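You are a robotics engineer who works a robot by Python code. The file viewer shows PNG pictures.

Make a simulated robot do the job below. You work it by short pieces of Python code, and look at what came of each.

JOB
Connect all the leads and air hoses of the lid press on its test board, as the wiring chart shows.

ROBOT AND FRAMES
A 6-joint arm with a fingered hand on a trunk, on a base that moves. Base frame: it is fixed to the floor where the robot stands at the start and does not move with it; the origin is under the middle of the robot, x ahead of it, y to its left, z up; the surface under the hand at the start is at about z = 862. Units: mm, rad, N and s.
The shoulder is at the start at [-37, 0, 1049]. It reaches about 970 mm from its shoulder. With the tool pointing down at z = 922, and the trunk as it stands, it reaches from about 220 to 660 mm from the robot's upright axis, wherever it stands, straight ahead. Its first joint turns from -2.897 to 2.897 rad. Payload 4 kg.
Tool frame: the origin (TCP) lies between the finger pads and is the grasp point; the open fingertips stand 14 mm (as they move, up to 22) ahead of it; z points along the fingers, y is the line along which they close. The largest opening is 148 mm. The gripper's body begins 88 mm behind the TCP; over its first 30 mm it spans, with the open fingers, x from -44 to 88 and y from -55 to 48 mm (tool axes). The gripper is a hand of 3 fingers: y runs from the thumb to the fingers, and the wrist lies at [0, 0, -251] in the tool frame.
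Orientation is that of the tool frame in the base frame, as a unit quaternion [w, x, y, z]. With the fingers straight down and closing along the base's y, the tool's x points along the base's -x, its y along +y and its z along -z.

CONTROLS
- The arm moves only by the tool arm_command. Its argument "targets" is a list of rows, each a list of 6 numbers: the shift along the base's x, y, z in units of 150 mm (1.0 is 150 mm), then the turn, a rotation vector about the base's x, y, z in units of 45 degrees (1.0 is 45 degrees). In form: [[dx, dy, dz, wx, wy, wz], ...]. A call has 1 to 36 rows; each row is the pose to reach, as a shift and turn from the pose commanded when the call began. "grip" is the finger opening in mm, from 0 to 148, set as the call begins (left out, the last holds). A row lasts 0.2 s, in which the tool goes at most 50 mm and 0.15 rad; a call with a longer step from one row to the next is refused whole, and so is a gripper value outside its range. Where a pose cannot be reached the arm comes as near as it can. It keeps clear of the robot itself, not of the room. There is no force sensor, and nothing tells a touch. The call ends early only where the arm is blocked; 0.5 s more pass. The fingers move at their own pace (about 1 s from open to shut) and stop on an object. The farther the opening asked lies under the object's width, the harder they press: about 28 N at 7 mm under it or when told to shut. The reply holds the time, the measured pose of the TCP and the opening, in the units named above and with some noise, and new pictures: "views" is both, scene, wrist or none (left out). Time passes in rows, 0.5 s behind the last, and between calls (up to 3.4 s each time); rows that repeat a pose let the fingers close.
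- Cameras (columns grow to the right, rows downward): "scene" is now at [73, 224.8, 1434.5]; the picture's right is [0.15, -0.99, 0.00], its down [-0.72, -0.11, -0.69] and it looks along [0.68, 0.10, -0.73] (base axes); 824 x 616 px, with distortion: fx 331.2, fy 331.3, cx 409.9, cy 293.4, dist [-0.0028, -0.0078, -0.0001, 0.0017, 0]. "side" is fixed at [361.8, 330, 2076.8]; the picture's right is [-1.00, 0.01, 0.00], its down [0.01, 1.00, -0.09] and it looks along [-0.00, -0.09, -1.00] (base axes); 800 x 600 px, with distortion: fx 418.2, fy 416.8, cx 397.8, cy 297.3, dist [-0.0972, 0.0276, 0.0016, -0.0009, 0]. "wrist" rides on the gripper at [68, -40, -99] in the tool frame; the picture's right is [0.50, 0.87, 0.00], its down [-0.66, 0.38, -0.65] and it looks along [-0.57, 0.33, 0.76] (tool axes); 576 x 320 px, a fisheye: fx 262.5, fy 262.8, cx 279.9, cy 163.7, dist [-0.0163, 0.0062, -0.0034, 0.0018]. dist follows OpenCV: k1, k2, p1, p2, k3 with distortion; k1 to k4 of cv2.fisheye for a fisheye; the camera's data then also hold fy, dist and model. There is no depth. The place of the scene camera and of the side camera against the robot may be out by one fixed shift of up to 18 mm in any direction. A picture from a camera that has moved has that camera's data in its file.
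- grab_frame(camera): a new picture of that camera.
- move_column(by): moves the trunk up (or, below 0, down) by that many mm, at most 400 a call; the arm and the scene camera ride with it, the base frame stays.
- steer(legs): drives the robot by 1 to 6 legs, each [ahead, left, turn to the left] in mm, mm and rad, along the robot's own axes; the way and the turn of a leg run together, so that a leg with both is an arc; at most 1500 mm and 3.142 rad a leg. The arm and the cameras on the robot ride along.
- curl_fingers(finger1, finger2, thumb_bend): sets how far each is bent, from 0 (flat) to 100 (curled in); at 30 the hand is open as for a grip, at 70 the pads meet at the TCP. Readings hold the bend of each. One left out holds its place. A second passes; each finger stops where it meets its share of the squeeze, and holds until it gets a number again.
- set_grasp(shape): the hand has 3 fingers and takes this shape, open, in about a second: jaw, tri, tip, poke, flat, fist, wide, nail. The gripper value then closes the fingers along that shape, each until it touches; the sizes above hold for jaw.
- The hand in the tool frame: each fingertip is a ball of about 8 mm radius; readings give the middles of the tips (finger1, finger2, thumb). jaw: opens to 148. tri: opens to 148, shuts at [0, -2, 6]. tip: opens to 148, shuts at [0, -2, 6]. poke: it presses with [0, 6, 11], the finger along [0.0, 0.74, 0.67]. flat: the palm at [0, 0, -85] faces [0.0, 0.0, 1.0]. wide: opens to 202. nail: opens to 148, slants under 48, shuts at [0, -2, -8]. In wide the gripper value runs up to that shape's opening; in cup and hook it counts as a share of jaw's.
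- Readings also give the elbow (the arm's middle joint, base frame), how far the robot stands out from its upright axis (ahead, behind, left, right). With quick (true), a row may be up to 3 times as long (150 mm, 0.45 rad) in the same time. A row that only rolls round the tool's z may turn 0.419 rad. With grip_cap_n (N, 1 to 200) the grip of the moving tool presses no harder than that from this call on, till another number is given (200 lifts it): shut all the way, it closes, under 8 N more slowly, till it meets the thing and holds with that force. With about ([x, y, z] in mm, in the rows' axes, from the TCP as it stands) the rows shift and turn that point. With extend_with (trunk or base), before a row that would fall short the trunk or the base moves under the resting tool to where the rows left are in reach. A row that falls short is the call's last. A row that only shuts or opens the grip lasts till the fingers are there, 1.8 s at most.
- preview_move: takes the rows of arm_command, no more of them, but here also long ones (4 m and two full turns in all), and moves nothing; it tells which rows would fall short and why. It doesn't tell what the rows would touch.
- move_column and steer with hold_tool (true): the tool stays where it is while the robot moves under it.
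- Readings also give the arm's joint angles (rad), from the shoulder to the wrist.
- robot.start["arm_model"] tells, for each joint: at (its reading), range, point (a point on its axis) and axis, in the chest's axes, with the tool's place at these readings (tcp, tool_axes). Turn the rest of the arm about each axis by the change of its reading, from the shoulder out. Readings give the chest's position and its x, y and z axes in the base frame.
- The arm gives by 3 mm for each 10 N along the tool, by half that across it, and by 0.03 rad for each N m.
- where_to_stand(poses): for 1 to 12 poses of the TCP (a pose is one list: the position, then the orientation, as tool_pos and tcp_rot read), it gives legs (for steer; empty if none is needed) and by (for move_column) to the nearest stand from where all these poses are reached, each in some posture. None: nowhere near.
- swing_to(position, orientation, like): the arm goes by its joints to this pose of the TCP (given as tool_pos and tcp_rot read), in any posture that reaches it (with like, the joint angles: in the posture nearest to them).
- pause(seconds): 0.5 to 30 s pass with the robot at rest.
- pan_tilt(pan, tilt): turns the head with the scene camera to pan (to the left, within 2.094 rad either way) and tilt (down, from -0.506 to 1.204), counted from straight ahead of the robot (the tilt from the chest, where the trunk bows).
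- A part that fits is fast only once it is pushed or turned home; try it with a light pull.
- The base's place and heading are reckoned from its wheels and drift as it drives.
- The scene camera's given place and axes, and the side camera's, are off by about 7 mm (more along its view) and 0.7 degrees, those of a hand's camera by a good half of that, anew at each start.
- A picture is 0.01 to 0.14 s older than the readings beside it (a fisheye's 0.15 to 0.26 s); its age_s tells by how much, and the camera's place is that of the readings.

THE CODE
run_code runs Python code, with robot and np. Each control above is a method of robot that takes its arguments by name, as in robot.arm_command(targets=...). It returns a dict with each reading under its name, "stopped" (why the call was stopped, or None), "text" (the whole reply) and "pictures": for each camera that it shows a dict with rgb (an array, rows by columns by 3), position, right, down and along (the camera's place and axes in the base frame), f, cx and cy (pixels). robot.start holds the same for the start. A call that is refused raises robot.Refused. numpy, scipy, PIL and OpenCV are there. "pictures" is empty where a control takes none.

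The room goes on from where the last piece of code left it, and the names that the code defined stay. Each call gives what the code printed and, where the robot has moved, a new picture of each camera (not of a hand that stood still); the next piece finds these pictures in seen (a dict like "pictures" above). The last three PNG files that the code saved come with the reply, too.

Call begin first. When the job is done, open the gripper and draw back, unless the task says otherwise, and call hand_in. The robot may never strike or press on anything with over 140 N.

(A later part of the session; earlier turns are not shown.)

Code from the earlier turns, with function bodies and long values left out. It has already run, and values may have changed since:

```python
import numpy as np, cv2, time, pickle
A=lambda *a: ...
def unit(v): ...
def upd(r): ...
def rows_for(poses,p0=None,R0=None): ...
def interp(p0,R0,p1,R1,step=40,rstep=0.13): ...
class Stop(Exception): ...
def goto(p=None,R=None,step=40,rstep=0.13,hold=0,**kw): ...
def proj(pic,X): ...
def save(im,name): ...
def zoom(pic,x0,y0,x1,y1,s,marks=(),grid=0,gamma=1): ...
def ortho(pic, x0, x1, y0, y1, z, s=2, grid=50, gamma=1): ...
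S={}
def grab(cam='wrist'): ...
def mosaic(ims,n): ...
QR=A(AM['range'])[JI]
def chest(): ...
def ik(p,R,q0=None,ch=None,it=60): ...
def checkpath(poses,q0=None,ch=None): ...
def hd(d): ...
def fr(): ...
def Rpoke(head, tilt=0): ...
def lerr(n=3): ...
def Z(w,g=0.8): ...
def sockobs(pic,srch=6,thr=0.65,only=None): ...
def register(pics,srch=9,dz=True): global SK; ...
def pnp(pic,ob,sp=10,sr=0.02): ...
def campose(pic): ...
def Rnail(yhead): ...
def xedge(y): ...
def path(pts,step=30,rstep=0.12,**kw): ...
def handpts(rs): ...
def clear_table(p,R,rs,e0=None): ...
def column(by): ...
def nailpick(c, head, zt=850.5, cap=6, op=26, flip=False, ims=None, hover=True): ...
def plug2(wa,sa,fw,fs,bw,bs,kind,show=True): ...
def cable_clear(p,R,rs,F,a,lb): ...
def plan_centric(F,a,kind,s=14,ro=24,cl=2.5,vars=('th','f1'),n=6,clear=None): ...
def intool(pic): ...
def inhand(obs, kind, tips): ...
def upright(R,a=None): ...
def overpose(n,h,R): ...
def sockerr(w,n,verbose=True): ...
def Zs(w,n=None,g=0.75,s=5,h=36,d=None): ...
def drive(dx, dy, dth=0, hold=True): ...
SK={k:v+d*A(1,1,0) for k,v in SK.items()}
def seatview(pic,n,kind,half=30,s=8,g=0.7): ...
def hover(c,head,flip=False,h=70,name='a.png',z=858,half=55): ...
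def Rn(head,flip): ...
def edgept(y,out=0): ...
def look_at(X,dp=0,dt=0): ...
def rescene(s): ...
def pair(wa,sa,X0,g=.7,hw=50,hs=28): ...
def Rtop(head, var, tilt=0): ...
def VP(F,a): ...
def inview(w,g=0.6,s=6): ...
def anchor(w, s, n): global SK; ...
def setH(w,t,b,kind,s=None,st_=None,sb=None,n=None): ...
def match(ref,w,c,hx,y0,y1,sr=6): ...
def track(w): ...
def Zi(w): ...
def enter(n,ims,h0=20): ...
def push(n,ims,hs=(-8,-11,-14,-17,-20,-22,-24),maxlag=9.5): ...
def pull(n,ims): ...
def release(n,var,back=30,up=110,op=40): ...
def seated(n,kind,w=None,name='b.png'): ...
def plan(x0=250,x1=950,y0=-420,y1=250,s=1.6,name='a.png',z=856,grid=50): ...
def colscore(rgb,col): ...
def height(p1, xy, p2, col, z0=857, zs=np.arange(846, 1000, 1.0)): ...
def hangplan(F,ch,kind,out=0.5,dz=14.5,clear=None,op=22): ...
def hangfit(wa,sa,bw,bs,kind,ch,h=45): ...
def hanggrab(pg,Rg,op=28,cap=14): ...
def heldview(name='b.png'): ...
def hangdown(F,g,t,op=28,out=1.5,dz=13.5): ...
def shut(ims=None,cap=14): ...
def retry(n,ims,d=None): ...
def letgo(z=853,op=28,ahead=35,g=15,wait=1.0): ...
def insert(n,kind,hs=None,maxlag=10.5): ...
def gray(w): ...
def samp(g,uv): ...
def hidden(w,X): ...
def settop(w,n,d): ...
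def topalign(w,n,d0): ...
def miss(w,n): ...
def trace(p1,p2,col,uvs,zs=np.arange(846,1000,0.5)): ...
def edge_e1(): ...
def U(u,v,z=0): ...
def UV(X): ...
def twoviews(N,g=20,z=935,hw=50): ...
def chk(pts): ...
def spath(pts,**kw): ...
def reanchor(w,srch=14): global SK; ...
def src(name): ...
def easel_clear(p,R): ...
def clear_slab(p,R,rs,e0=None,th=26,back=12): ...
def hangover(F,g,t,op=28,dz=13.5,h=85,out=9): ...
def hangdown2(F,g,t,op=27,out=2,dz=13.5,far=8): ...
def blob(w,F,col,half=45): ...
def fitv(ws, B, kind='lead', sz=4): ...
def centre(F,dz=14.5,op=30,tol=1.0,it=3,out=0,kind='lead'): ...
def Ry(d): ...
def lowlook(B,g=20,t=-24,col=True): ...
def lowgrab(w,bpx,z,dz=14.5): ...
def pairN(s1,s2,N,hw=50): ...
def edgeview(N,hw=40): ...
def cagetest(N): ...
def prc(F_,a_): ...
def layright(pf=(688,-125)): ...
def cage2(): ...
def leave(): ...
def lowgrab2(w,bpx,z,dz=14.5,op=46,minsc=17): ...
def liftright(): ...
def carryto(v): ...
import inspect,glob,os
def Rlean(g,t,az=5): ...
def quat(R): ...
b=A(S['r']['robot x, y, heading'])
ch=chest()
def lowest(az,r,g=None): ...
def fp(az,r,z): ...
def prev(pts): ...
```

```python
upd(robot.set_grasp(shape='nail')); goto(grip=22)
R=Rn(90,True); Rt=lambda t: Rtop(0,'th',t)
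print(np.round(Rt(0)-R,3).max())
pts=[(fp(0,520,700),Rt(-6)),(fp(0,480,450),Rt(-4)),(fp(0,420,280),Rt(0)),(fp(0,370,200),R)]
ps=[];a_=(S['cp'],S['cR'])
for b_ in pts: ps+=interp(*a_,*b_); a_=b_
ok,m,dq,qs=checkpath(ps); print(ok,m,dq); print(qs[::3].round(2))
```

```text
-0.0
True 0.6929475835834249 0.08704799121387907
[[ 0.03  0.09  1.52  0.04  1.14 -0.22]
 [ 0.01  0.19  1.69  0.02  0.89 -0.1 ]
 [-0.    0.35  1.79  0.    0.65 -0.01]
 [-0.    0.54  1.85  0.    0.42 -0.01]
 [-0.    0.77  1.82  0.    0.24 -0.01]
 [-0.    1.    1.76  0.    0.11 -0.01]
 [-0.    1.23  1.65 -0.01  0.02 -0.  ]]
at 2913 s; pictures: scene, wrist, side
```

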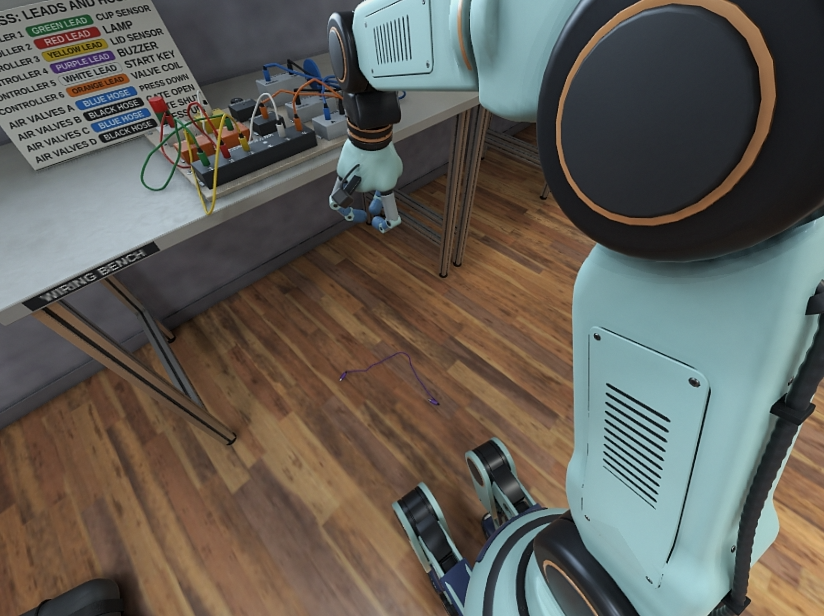

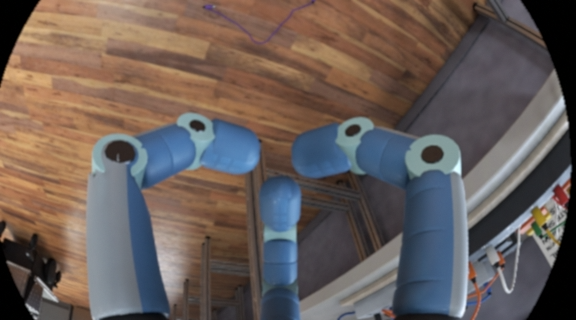

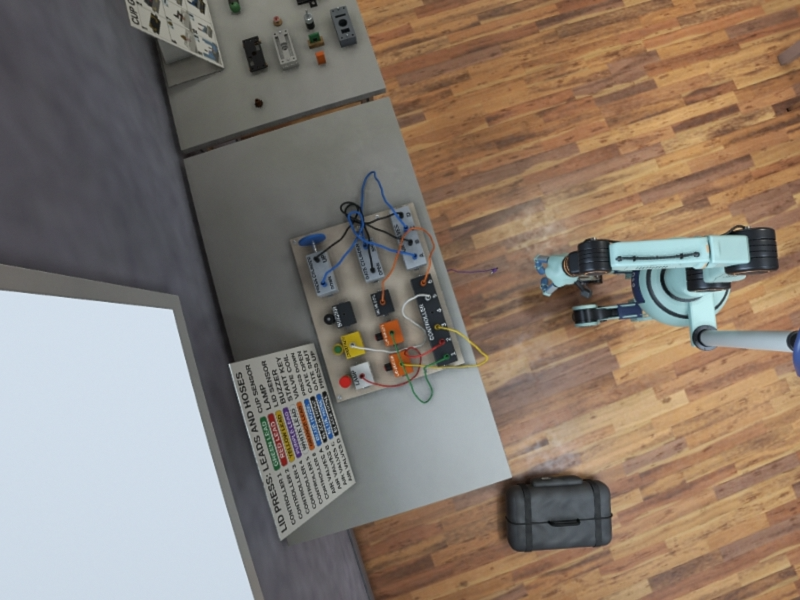

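```python
ch=chest()
for z in (400,300,200,150,100,60,30,10,-3):
    row=[]
    for r in (300,320,335,350,380,420,460,500):
        q,ok=ik(fp(0,r,z),R,A(0,1.5,1.0,0,0.2,0),ch,200)
        row.append('%5.2f/%4.2f/%4.2f'%(q[4]*np.sign(np.cos(q[3])),q[1],q[2]) if ok else '      --       ')
    print('%4d'%z,' '.join(row))
```

```text
400 -0.20/0.83/2.27 -0.14/0.82/2.21 -0.10/0.82/2.17 -0.05/0.82/2.13  0.03/0.83/2.03  0.14/0.85/1.90  0.25/0.89/1.76  0.36/0.93/1.61
 300 -0.28/1.11/2.06 -0.22/1.10/2.01 -0.17/1.10/1.97 -0.13/1.10/1.93 -0.04/1.10/1.84  0.07/1.11/1.71  0.19/1.14/1.57  0.31/1.18/1.41
 200 -0.27/1.38/1.79 -0.21/1.37/1.74 -0.17/1.37/1.70 -0.13/1.37/1.66 -0.04/1.37/1.57  0.08/1.38/1.44  0.20/1.41/1.28  0.34/1.46/1.10
 150 -0.24/1.51/1.63 -0.18/1.50/1.58 -0.14/1.50/1.54 -0.10/1.50/1.49 -0.01/1.51/1.40  0.11/1.53/1.26  0.25/1.56/1.09  0.40/1.63/0.87
 100 -0.19/1.65/1.44 -0.13/1.64/1.39 -0.09/1.64/1.34 -0.04/1.65/1.30  0.05/1.66/1.19  0.18/1.69/1.03  0.33/1.74/0.82  0.57/1.88/0.45
  60 -0.13/1.76/1.26 -0.07/1.76/1.20 -0.03/1.77/1.16  0.02/1.77/1.11  0.12/1.79/0.99  0.27/1.84/0.78  0.51/1.98/0.41       --       
  30 -0.07/1.86/1.11 -0.01/1.86/1.04  0.04/1.87/0.99  0.09/1.88/0.93  0.20/1.91/0.78  0.41/2.02/0.47       --              --       
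  10 -0.02/1.93/0.99  0.04/1.94/0.92  0.09/1.95/0.85  0.15/1.97/0.78  0.28/2.02/0.59       --              --              --       
  -3  0.01/1.98/0.90  0.08/2.00/0.82  0.14/2.01/0.75  0.20/2.04/0.66  0.39/2.14/0.36       --              --              --
at 2913 s; pictures: none, as the robot has not moved
```

```python
pts=[(fp(0,530,700),Rt(-4)),(fp(0,490,450),Rt(0)),(fp(0,460,300),R),(fp(0,450,200),R),(fp(0,440,150),R)]
spath(pts,step=22); goto(hold=3); print(S['p']-S['cp'],S['r']['joint angles'],S['r']['trunk travel left (down, up)'],S['r']['stands out'])
w=grab(); s=grab('scene')
save(ortho(w,-480,200,-100,400,2,s=1.6,grid=50,gamma=0.8),'a.png')
```

```text
[-1.77 -0.86 -2.4 ] [0.005, 1.546, 0.0, 1.175, 0.019, 0.176, -0.033] [0.0, 317.0] [492.0, 307.0, 357.0, 260.0]
at 2921 s; pictures: scene, wrist, side, a.png
```

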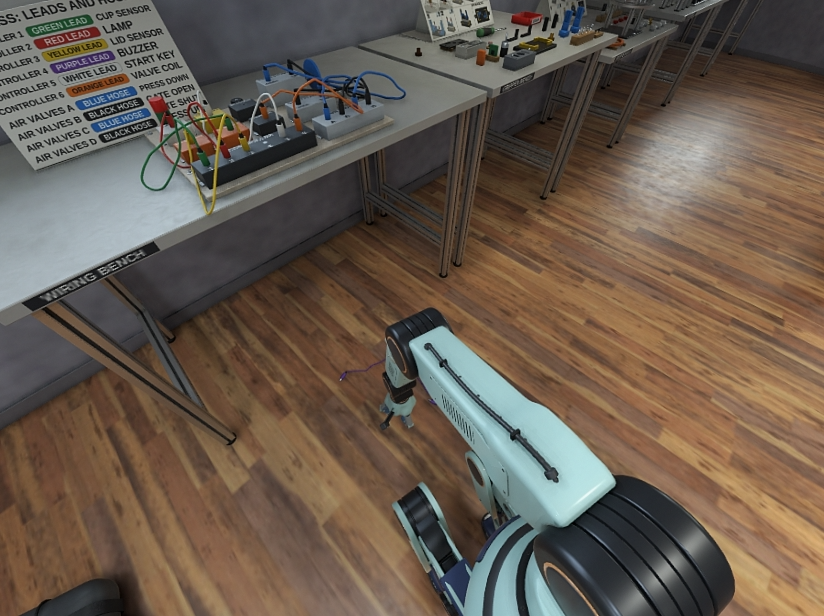

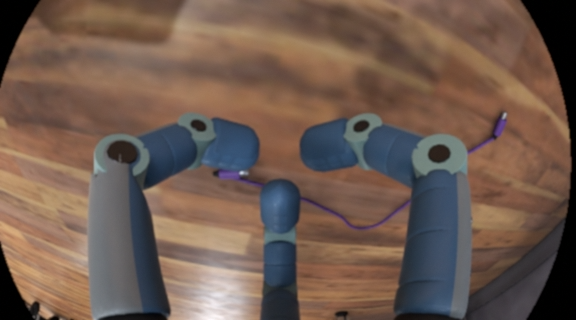

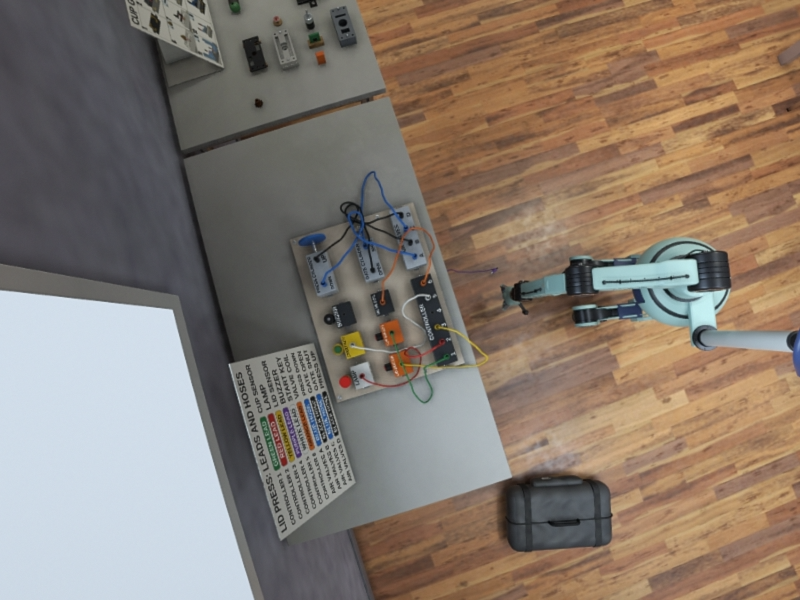

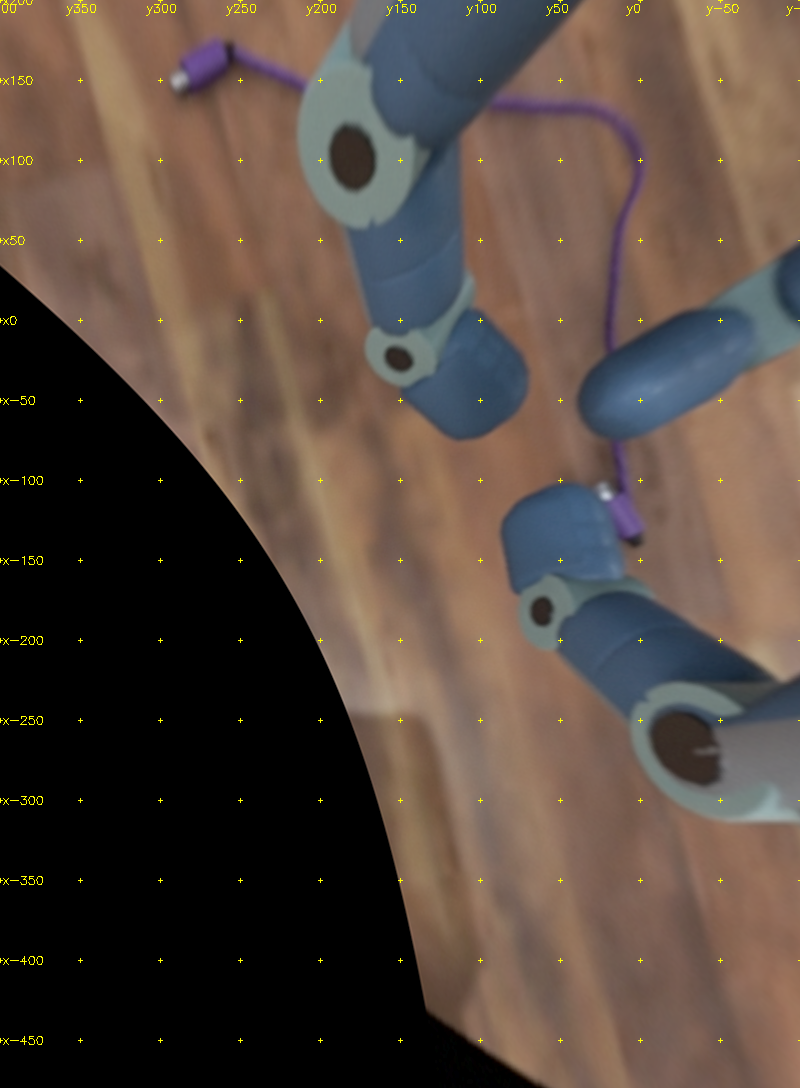

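```python
R=Rn(78,True)
spath([(fp(-10,420,105),R),(fp(-20,385,62),R)],step=12); goto(hold=2); print(S['p']-S['cp'],S['r']['joint angles'])
b=S['r']['robot x, y, heading']; drive(0,312-b[1],hold=False)
b=S['r']['robot x, y, heading']; drive(-235-b[0],312-b[1],hold=False); goto(hold=2)
print(S['p'],S['cp'],S['r']['robot x, y, heading'])
w=grab(); save(ortho(w,20,260,20,330,2,s=3,grid=20,gamma=0.8),'a.png')
```

```text
[-0.21 -0.55 -2.1 ] [0.262, 1.805, 0.0, 0.972, 0.471, 0.145, -0.522]
[-580.3, 311.8, -0.013] [-217.6, 175.8, 59.5] [0.262, 1.803, 0.0, 0.974, 0.469, 0.143, -0.52]
[-234.4, 310.3, -0.016] [128.7, 172.0, 59.4] [0.262, 1.805, 0.0, 0.972, 0.471, 0.145, -0.522]
[129.2 171.8  60. ] [128.7 172.   59.4] [-237.9, 310.4, -0.016]
at 2930 s; pictures: scene, wrist, side, a.png
```

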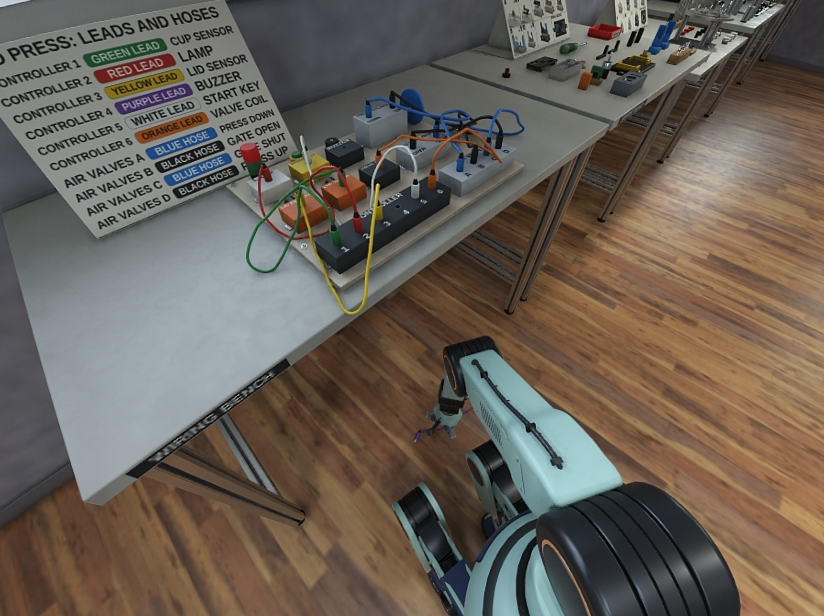

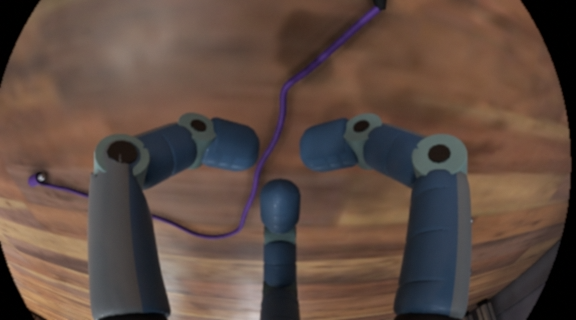

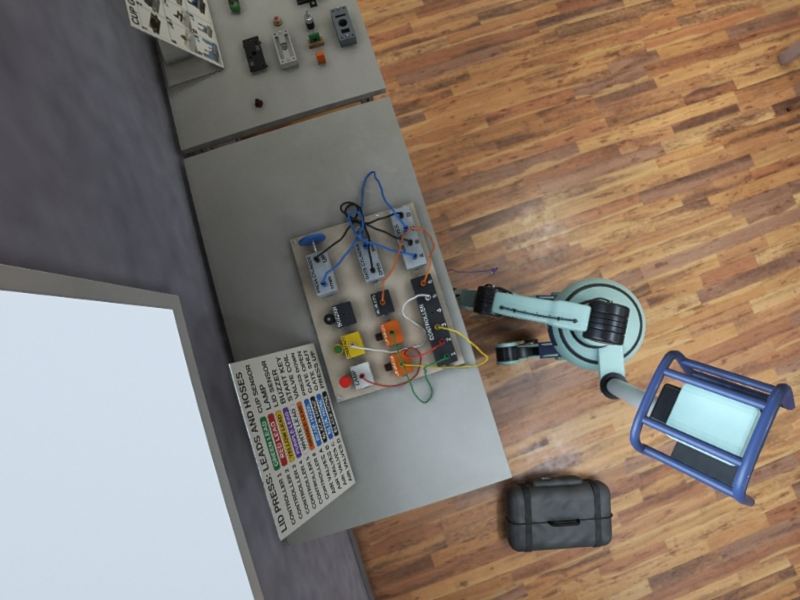

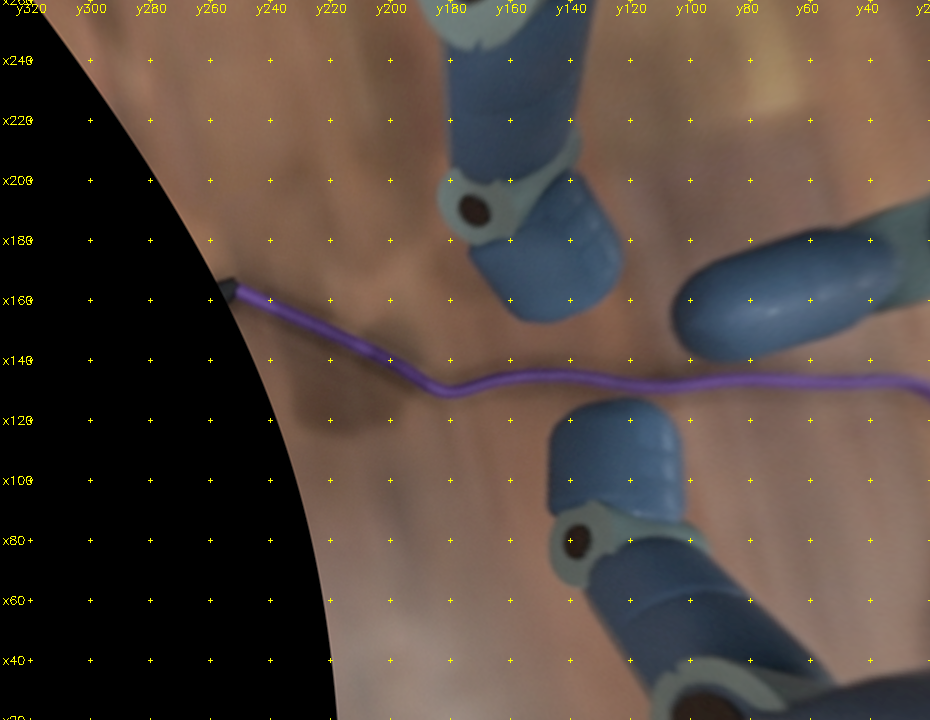

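```python
b=S['r']['robot x, y, heading']; drive(-168-b[0],300-b[1],hold=False); goto(hold=2)
b=S['r']['robot x, y, heading']; c=A(138.5,158,0); print(b,np.hypot(c[0]-b[0],c[1]-b[1]))
R=Rn(90,True)
print(prev([(c+A(15,-5,45),R),(c+A(0,0,25),R),(c+A(0,0,10),R),(c+A(0,0,-4),R)]))
ps=[];a_=(S['cp'],S['cR'])
for b_ in [(c+A(15,-5,45),R),(c+A(0,0,25),R),(c+A(0,0,-4),R)]: ps+=interp(*a_,*b_,step=10); a_=b_
ok,m,dq,qs=checkpath(ps); print(ok,m,dq); print(qs.round(2))
spath([(c+A(15,-5,45),R),(c+A(0,0,28),R)],step=8); goto(hold=3); print(S['p']-S['cp'])
w=grab(); save(ortho(w,80,190,110,240,2,s=6,grid=10,gamma=0.8),'a.png')
```

```text
[-167.1, 296.4, -0.017] [199.9, 161.6, 60.0] [0.262, 1.805, 0.0, 0.972, 0.471, 0.145, -0.522]
[-166.8, 296.4, -0.017] 335.2053848016168
every row is in reach
fingertips at the last pose, as now bent (base frame): [[146.0, 174.0, 4.0], [146.0, 142.0, 4.0], [118.0, 158.0, 3.0]]
True 0.03909052033970406 0.2847389523478705
[[ 0.26  1.8   0.97  0.47  0.14 -0.52]
 [ 0.27  1.81  0.99  0.56  0.13 -0.66]
 [ 0.28  1.81  1.    0.66  0.11 -0.82]
 [ 0.28  1.82  1.02  0.8   0.1  -1.  ]
 [ 0.29  1.83  1.03  0.97  0.09 -1.23]
 [ 0.3   1.83  1.04  1.17  0.08 -1.48]
 [ 0.3   1.85  1.03  1.2   0.08 -1.51]
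 [ 0.3   1.88  1.01  1.22  0.08 -1.52]
 [ 0.3   1.9   0.98  1.22  0.08 -1.53]
 [ 0.3   1.94  0.92  0.94  0.09 -1.25]
 [ 0.29  1.98  0.85  0.72  0.11 -1.02]
 [ 0.29  2.02  0.77  0.55  0.13 -0.85]]
path not ok True 0.17 0.57 [ 0.3   1.89  1.    1.32  0.07 -1.63]
Traceback (most recent call last):
  File "code381", line 8, in <module>
    spath([(c+A(15,-5,45),R),(c+A(0,0,28),R)],step=8); goto(hold=3); print(S['p']-S['cp'])
    ~~~~~^^^^^^^^^^^^^^^^^^^^^^^^^^^^^^^^^^^^^^^^^^^^
Stop
at 2932 s; pictures: scene, wrist, side
```

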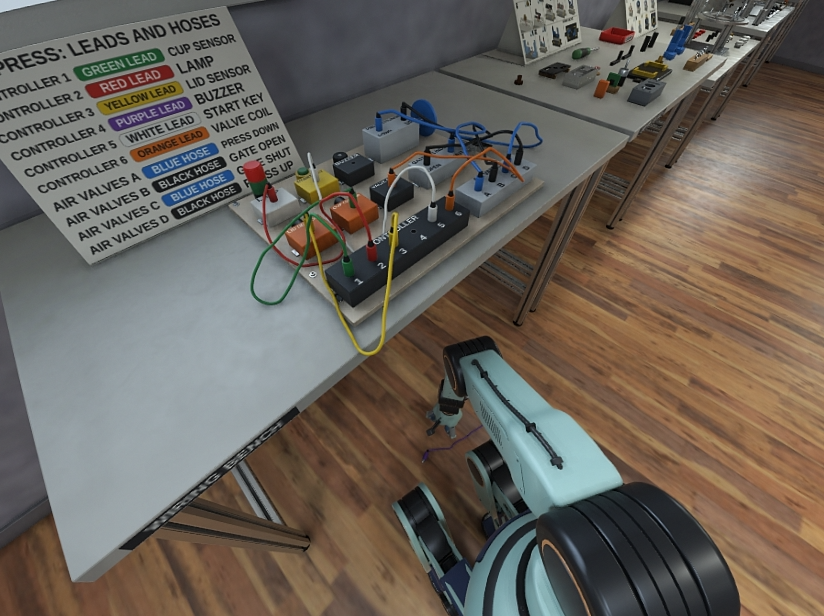

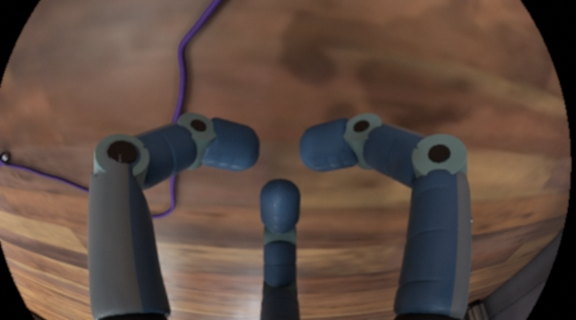

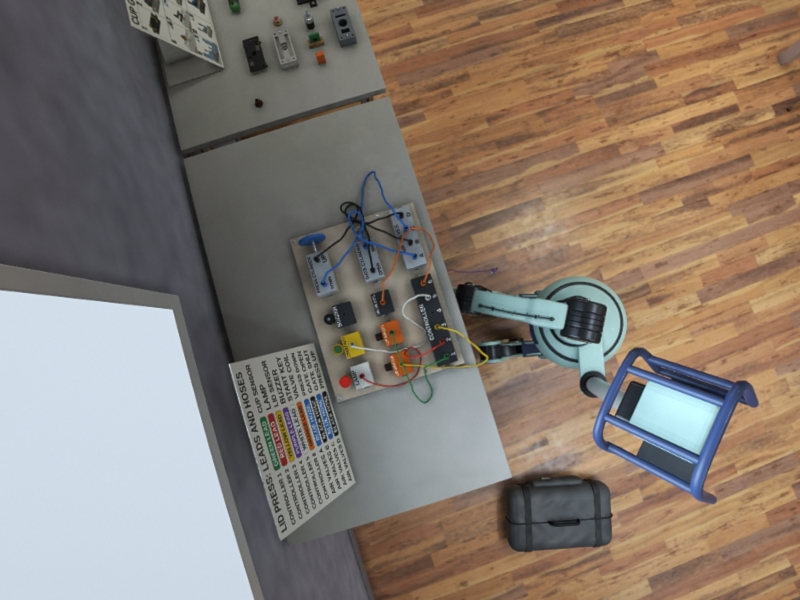

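```python
def fine(pts,step=5,**kw):
    ps=[];a_=(S['cp'],S['cR'])
    for b_ in pts: ps+=interp(*a_,*b_,step=step); a_=b_
    ok,m,dq,qs=checkpath(ps); print('fine',ok,round(m,3),round(dq,2),qs[-1].round(2))
    if not(ok and m>0.012 and dq<0.22): raise Stop()
    t=prev(pts)
    if not t.startswith('every row'): print(t); raise Stop()
    path(pts,step=step,**kw)
er=unit(A(c[0]-b[0],c[1]-b[1],0))
fine([(c+28*er+A(0,0,36),R),(c+12*er+A(0,0,20),R)]); goto(hold=3); print(S['p']-S['cp'],S['r']['joint angles'])
w=grab(); save(ortho(w,80,190,110,240,2,s=6,grid=10,gamma=0.8),'a.png')
```

```text
fine True 0.134 0.05 [ 0.3   1.93  0.9   0.73  0.11 -1.04]
[-1.13  0.35 -1.1 ] [0.302, 1.929, 0.0, 0.897, 0.733, 0.113, -1.035]
at 2937 s; pictures: scene, wrist, side, a.png
```

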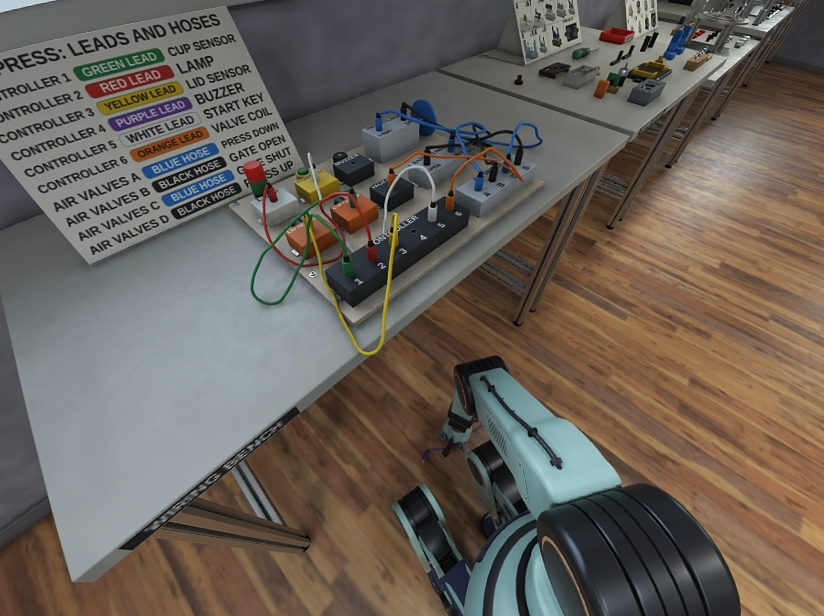

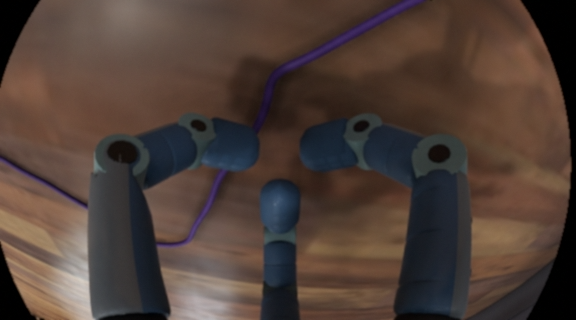

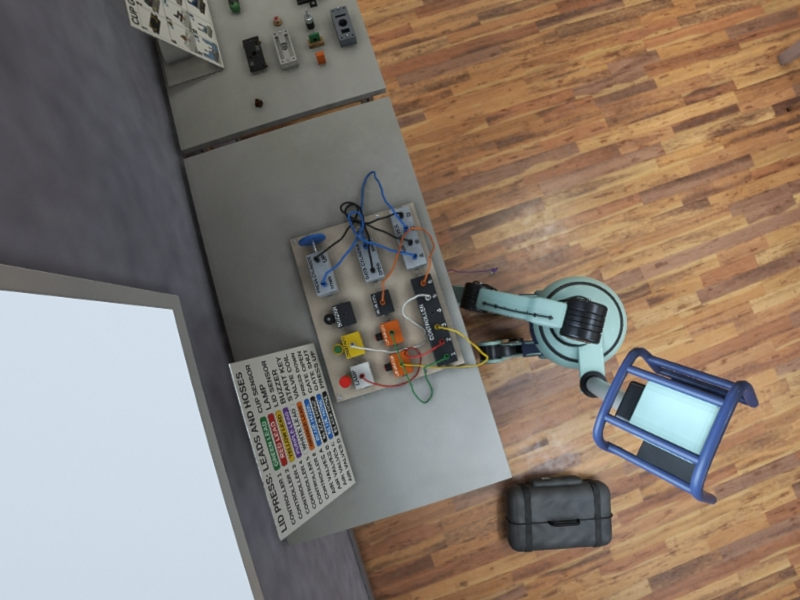

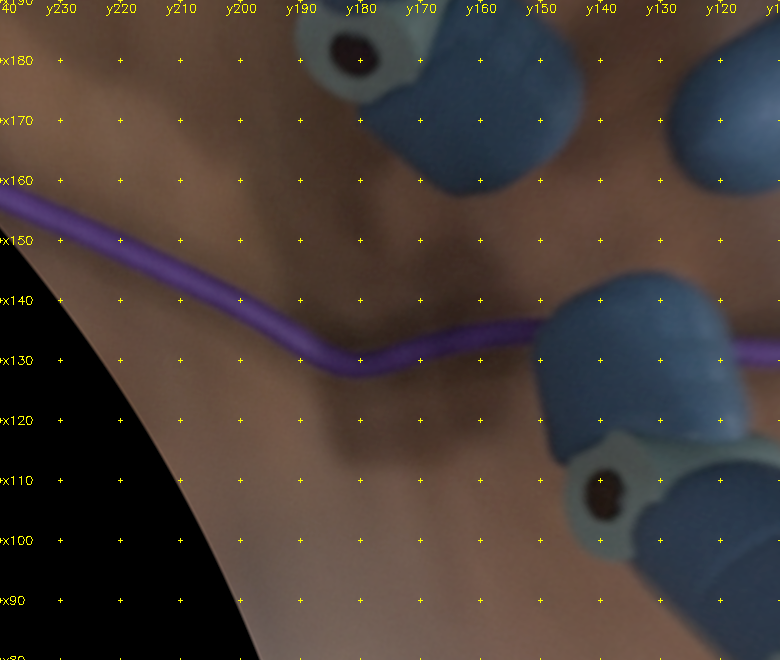

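```python
e=lerr(); print(e); c=A(138.8,158,0)-e
fine([(c+A(0,0,12),R)],step=4); goto(grip=20,hold=3); e2=lerr(); print(e2,S['p'])
fine([(c+A(0,0,2),R)],step=3); goto(hold=1); print(S['p'],S['p']-S['cp'])
fine([(c+A(0,0,-2.2),R)],step=2); goto(hold=1); print(S['p'],S['p']-S['cp']); fr(); ims=[Z(grab())]
goto(grip=0,grip_cap_n=7,hold=5); print('width',S['r']['grip_width']); fr(); ims.append(Z(grab()))
fine([(c+8*er+A(0,0,20),R)],step=5); goto(hold=2); ims.append(Z(grab())); fr(); save(mosaic(ims,3),'a.png')
```

```text
[-0.56 -0.48 -1.1 ]
fine True 0.115 0.05 [ 0.29  1.94  0.9   0.87  0.09 -1.17]
[-0.83 -0.88 -0.67] [138.1 158.   13.2]
fine True 0.072 0.07 [ 0.29  1.99  0.83  0.65  0.12 -0.95]
[136.7 157.5   3.2] [-2.66 -0.98  0.1 ]
fine True 0.052 0.06 [ 0.29  2.01  0.79  0.58  0.13 -0.88]
[137.5 158.7   0. ] [-1.86  0.22  1.1 ]
r [19.63 17.54 18.1 ] z [-8.3 -7.9 -7.5] bend [70.0, 70.0, 58.0] world z [8.4  7.81 7.5 ]
width 0.7
r [ 9.52 11.66  8.  ] z [-6.8 -7.7 -7.7] bend [73.0, 73.0, 64.0] world z [6.83 7.65 7.71]
fine True 0.071 0.05 [ 0.3   1.92  0.92  0.83  0.1  -1.13]
r [ 9.18 10.9   8.  ] z [-6.9 -7.9 -7.7] bend [74.0, 73.0, 64.0] world z [28.03 28.95 28.81]
at 2949 s; pictures: scene, wrist, side, a.png
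```

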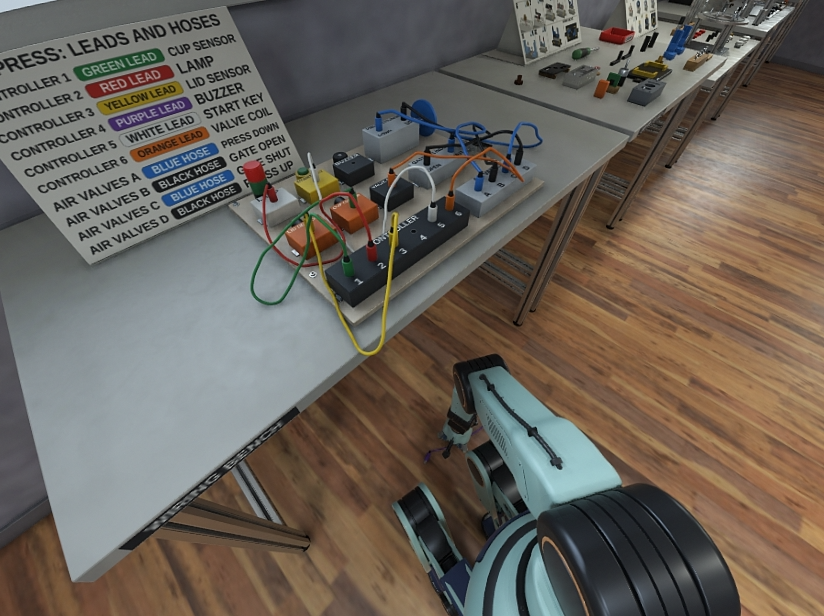

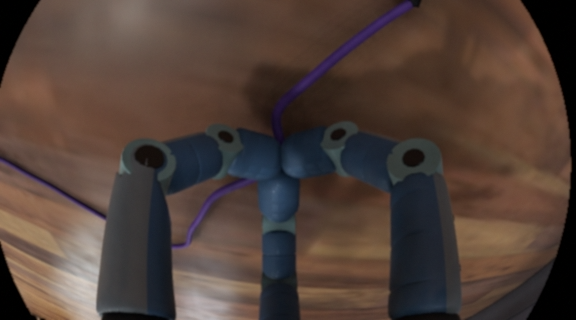

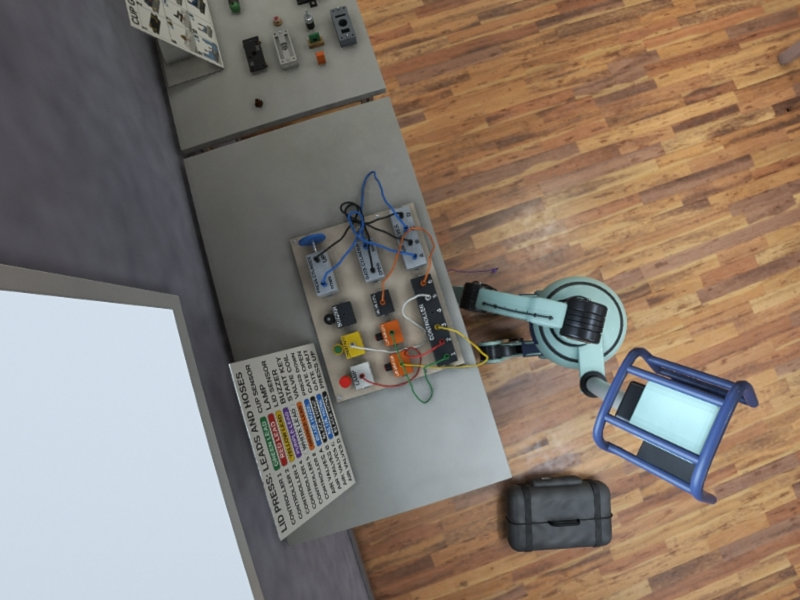

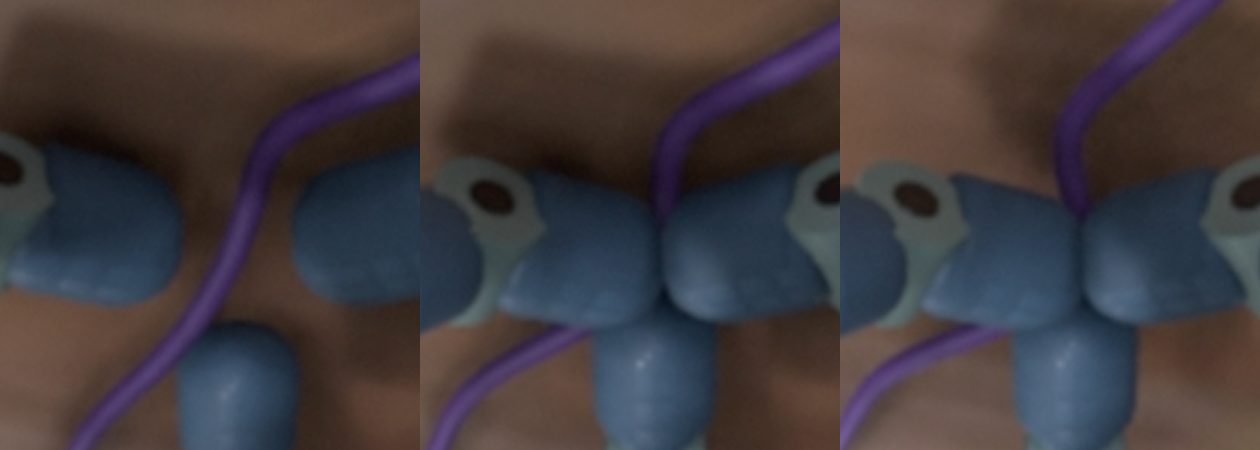

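```python
fine([(c+30*er+A(0,0,40),R),(c+58*er+A(0,0,66),R)],step=6)
drive(-330,0,hold=False); goto(hold=2); ims=[Z(grab())]
fine([(fp(-20,430,130),R),(fp(-17,470,250),R),(fp(-14,500,420),R),(fp(-12,510,600),Rn(80,True)),(fp(-10,500,760),Rn(60,True))],step=18); goto(hold=3); fr()
ims.append(Z(grab())); save(mosaic(ims,2),'a.png'); print(UV(S['p']))
```

```text
fine True 0.154 0.06 [ 0.32  1.78  1.    0.54  0.15 -0.86]
[-491.4, 302.0, -0.028] [-139.7, 134.3, 68.1] [0.319, 1.785, 0.0, 1.0, 0.562, 0.15, -0.878]
fine True 0.318 0.05 [0.2  0.22 1.69 0.06 0.99 0.27]
r [ 9.18 10.9   7.4 ] z [-6.9 -7.9 -8.1] bend [73.0, 73.0, 64.0] world z [765.95 766.88 767.07]
[-195.7  192.8  759. ]
at 2967 s; pictures: scene, wrist, side, a.png
```

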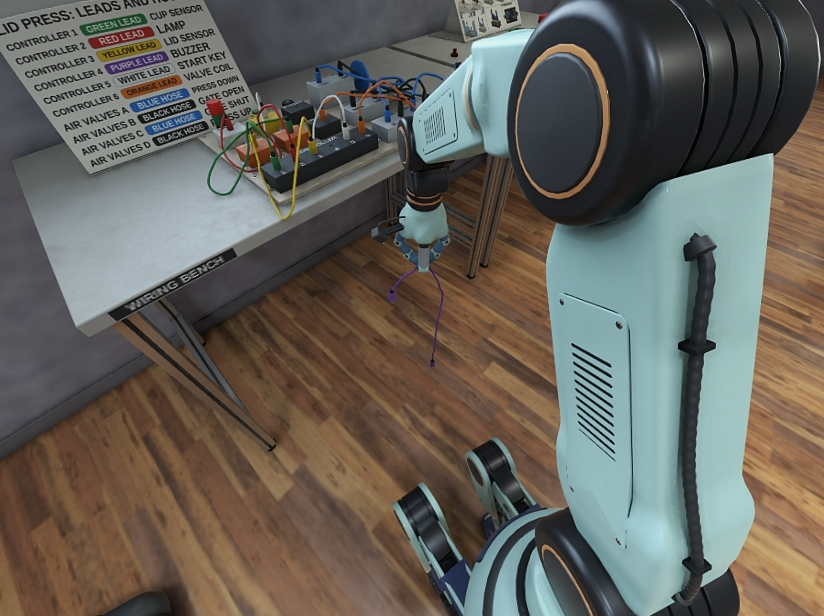

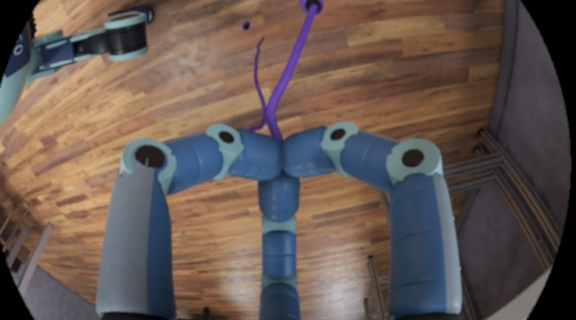

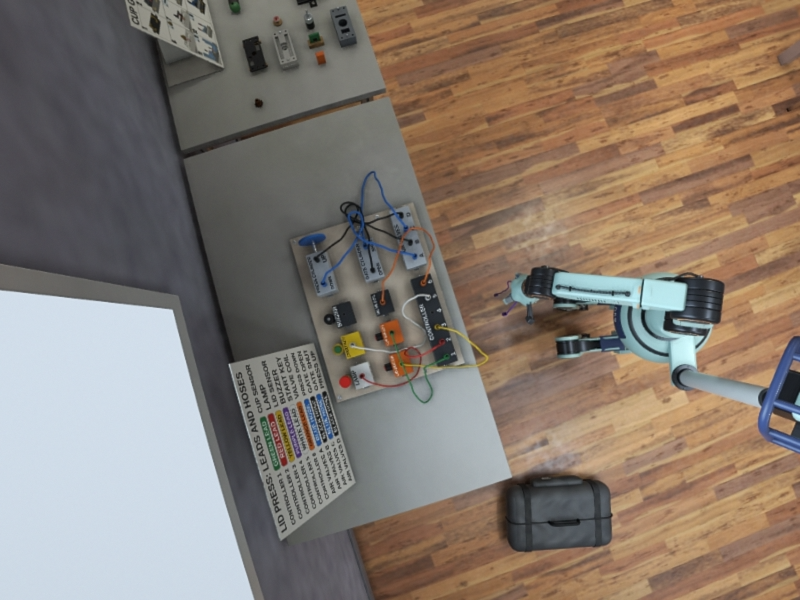

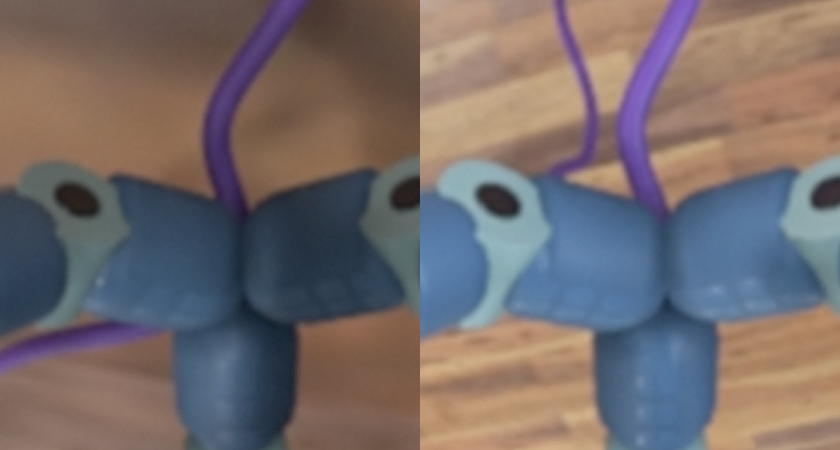

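```python
R1=Rn(17,True)
spath([(fp(-9,490,900),Rn(40,True)),(fp(-9,480,1000),R1)],step=16)
column(S['r']['trunk travel left (down, up)'][1]-118)
spath([(fp(-9,470,1150),Ry(-10)@R1),(fp(-9,460,1280),Ry(-22)@R1),(fp(-9,456,1370),Ry(-28)@R1)],step=14); goto(hold=3); fr()
b=S['r']['robot x, y, heading']; drive(-330-b[0],-176-b[1],dth=-b[2],hold=False); goto(hold=3); fr(); print(S['p'],S['r']['robot x, y, heading'])
s=grab('scene'); print({k:proj(s,SK[k])[0] for k in ('C4','BUZZ')})
save(zoom(s,100,200,400,440,3.5,grid=20,gamma=0.8),'a.png')
```

```text
[-561.1, 304.4, 1053.5] [-199.0, 118.0]
r [ 9.18 10.9   7.4 ] z [-6.9 -7.9 -8.1] bend [73.0, 73.0, 64.0] world z [1381.93 1374.93 1377.93]
[-328.7, -174.7, 0.01] [119.3, -243.1, 1371.9] [0.279, -0.079, 0.0, 1.054, 0.178, 1.515, 1.021]
r [ 9.18 10.9   7.4 ] z [-6.9 -7.9 -8.1] bend [73.0, 73.0, 64.0] world z [1381.94 1374.91 1377.92]
[ 119.  -244.6 1371.6] [-328.7, -174.8, 0.008]
{'C4': array([156.79, 325.52]), 'BUZZ': array([151.94, 251.16])}
at 2990 s; pictures: scene, wrist, side, a.png
```

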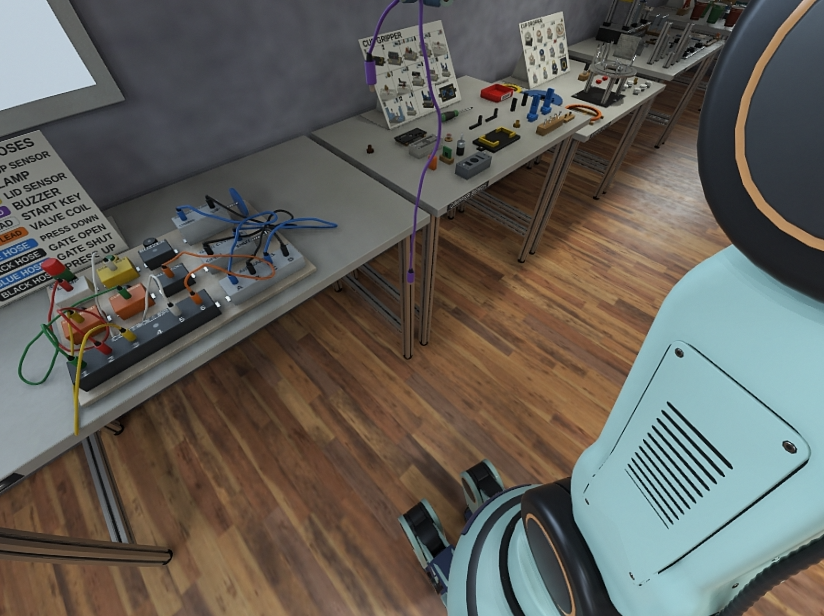

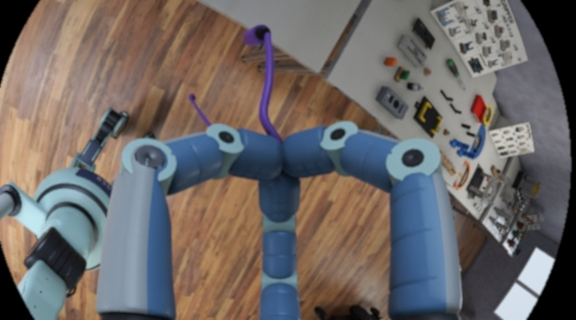

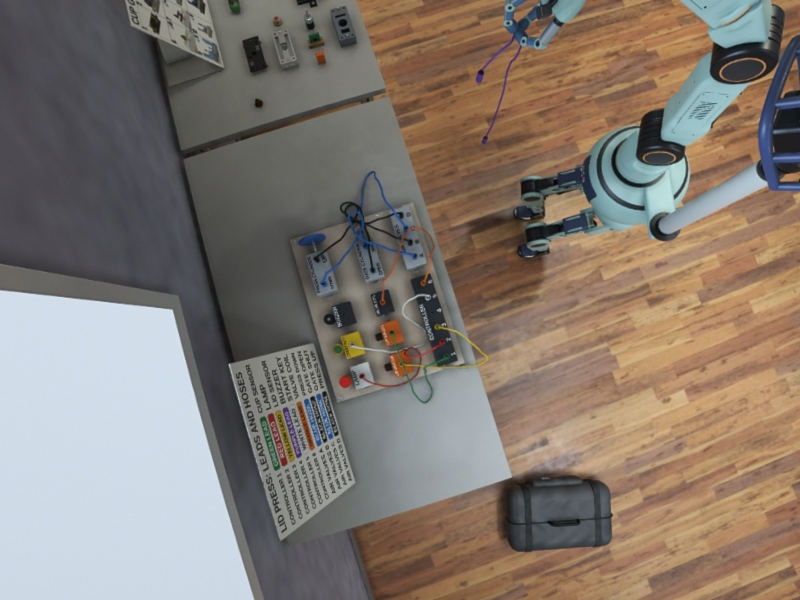

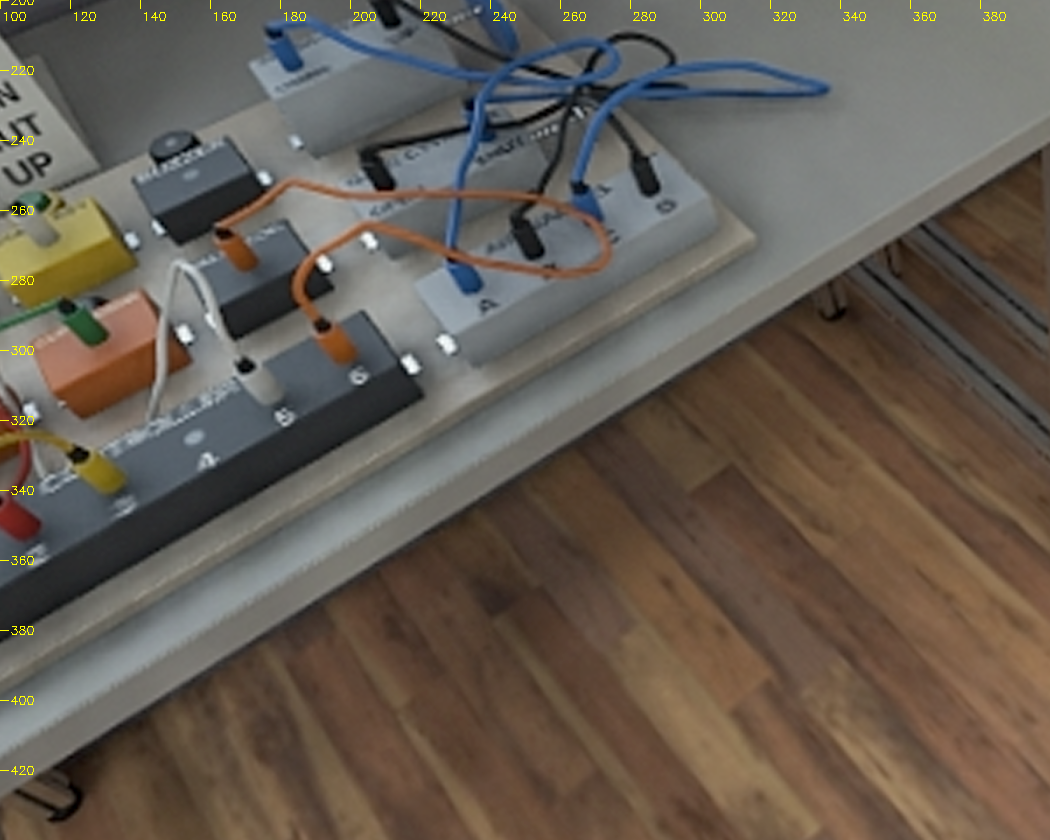

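```python
b=S['r']['robot x, y, heading']; drive(-200-b[0],-177-b[1],hold=False); upd(robot.pause(seconds=2)); print(S['p'])
layright(pf=(650,-138))
s=grab('scene'); save(zoom(s,460,360,520,430,11,grid=10,gamma=0.7),'a.png')
```

```text
[-199.1, -176.4, 0.003] [247.9, -246.3, 1369.9] [0.279, -0.079, 0.0, 1.054, 0.178, 1.515, 1.021]
[ 247.5 -246.2 1370.2]
[-16.5, -131.9, 0.014] [396.2, -213.3, 1072.2] [0.213, 0.04, 0.0, 1.7, 0.04, 1.227, 1.36]
[104.2, -132.5, 0.001] [520.5, -178.6, 1020.4] [0.124, 0.073, 0.0, 1.808, 0.026, 1.082, 1.447]
at 3023 s; pictures: scene, wrist, side, b.png, a.png
```

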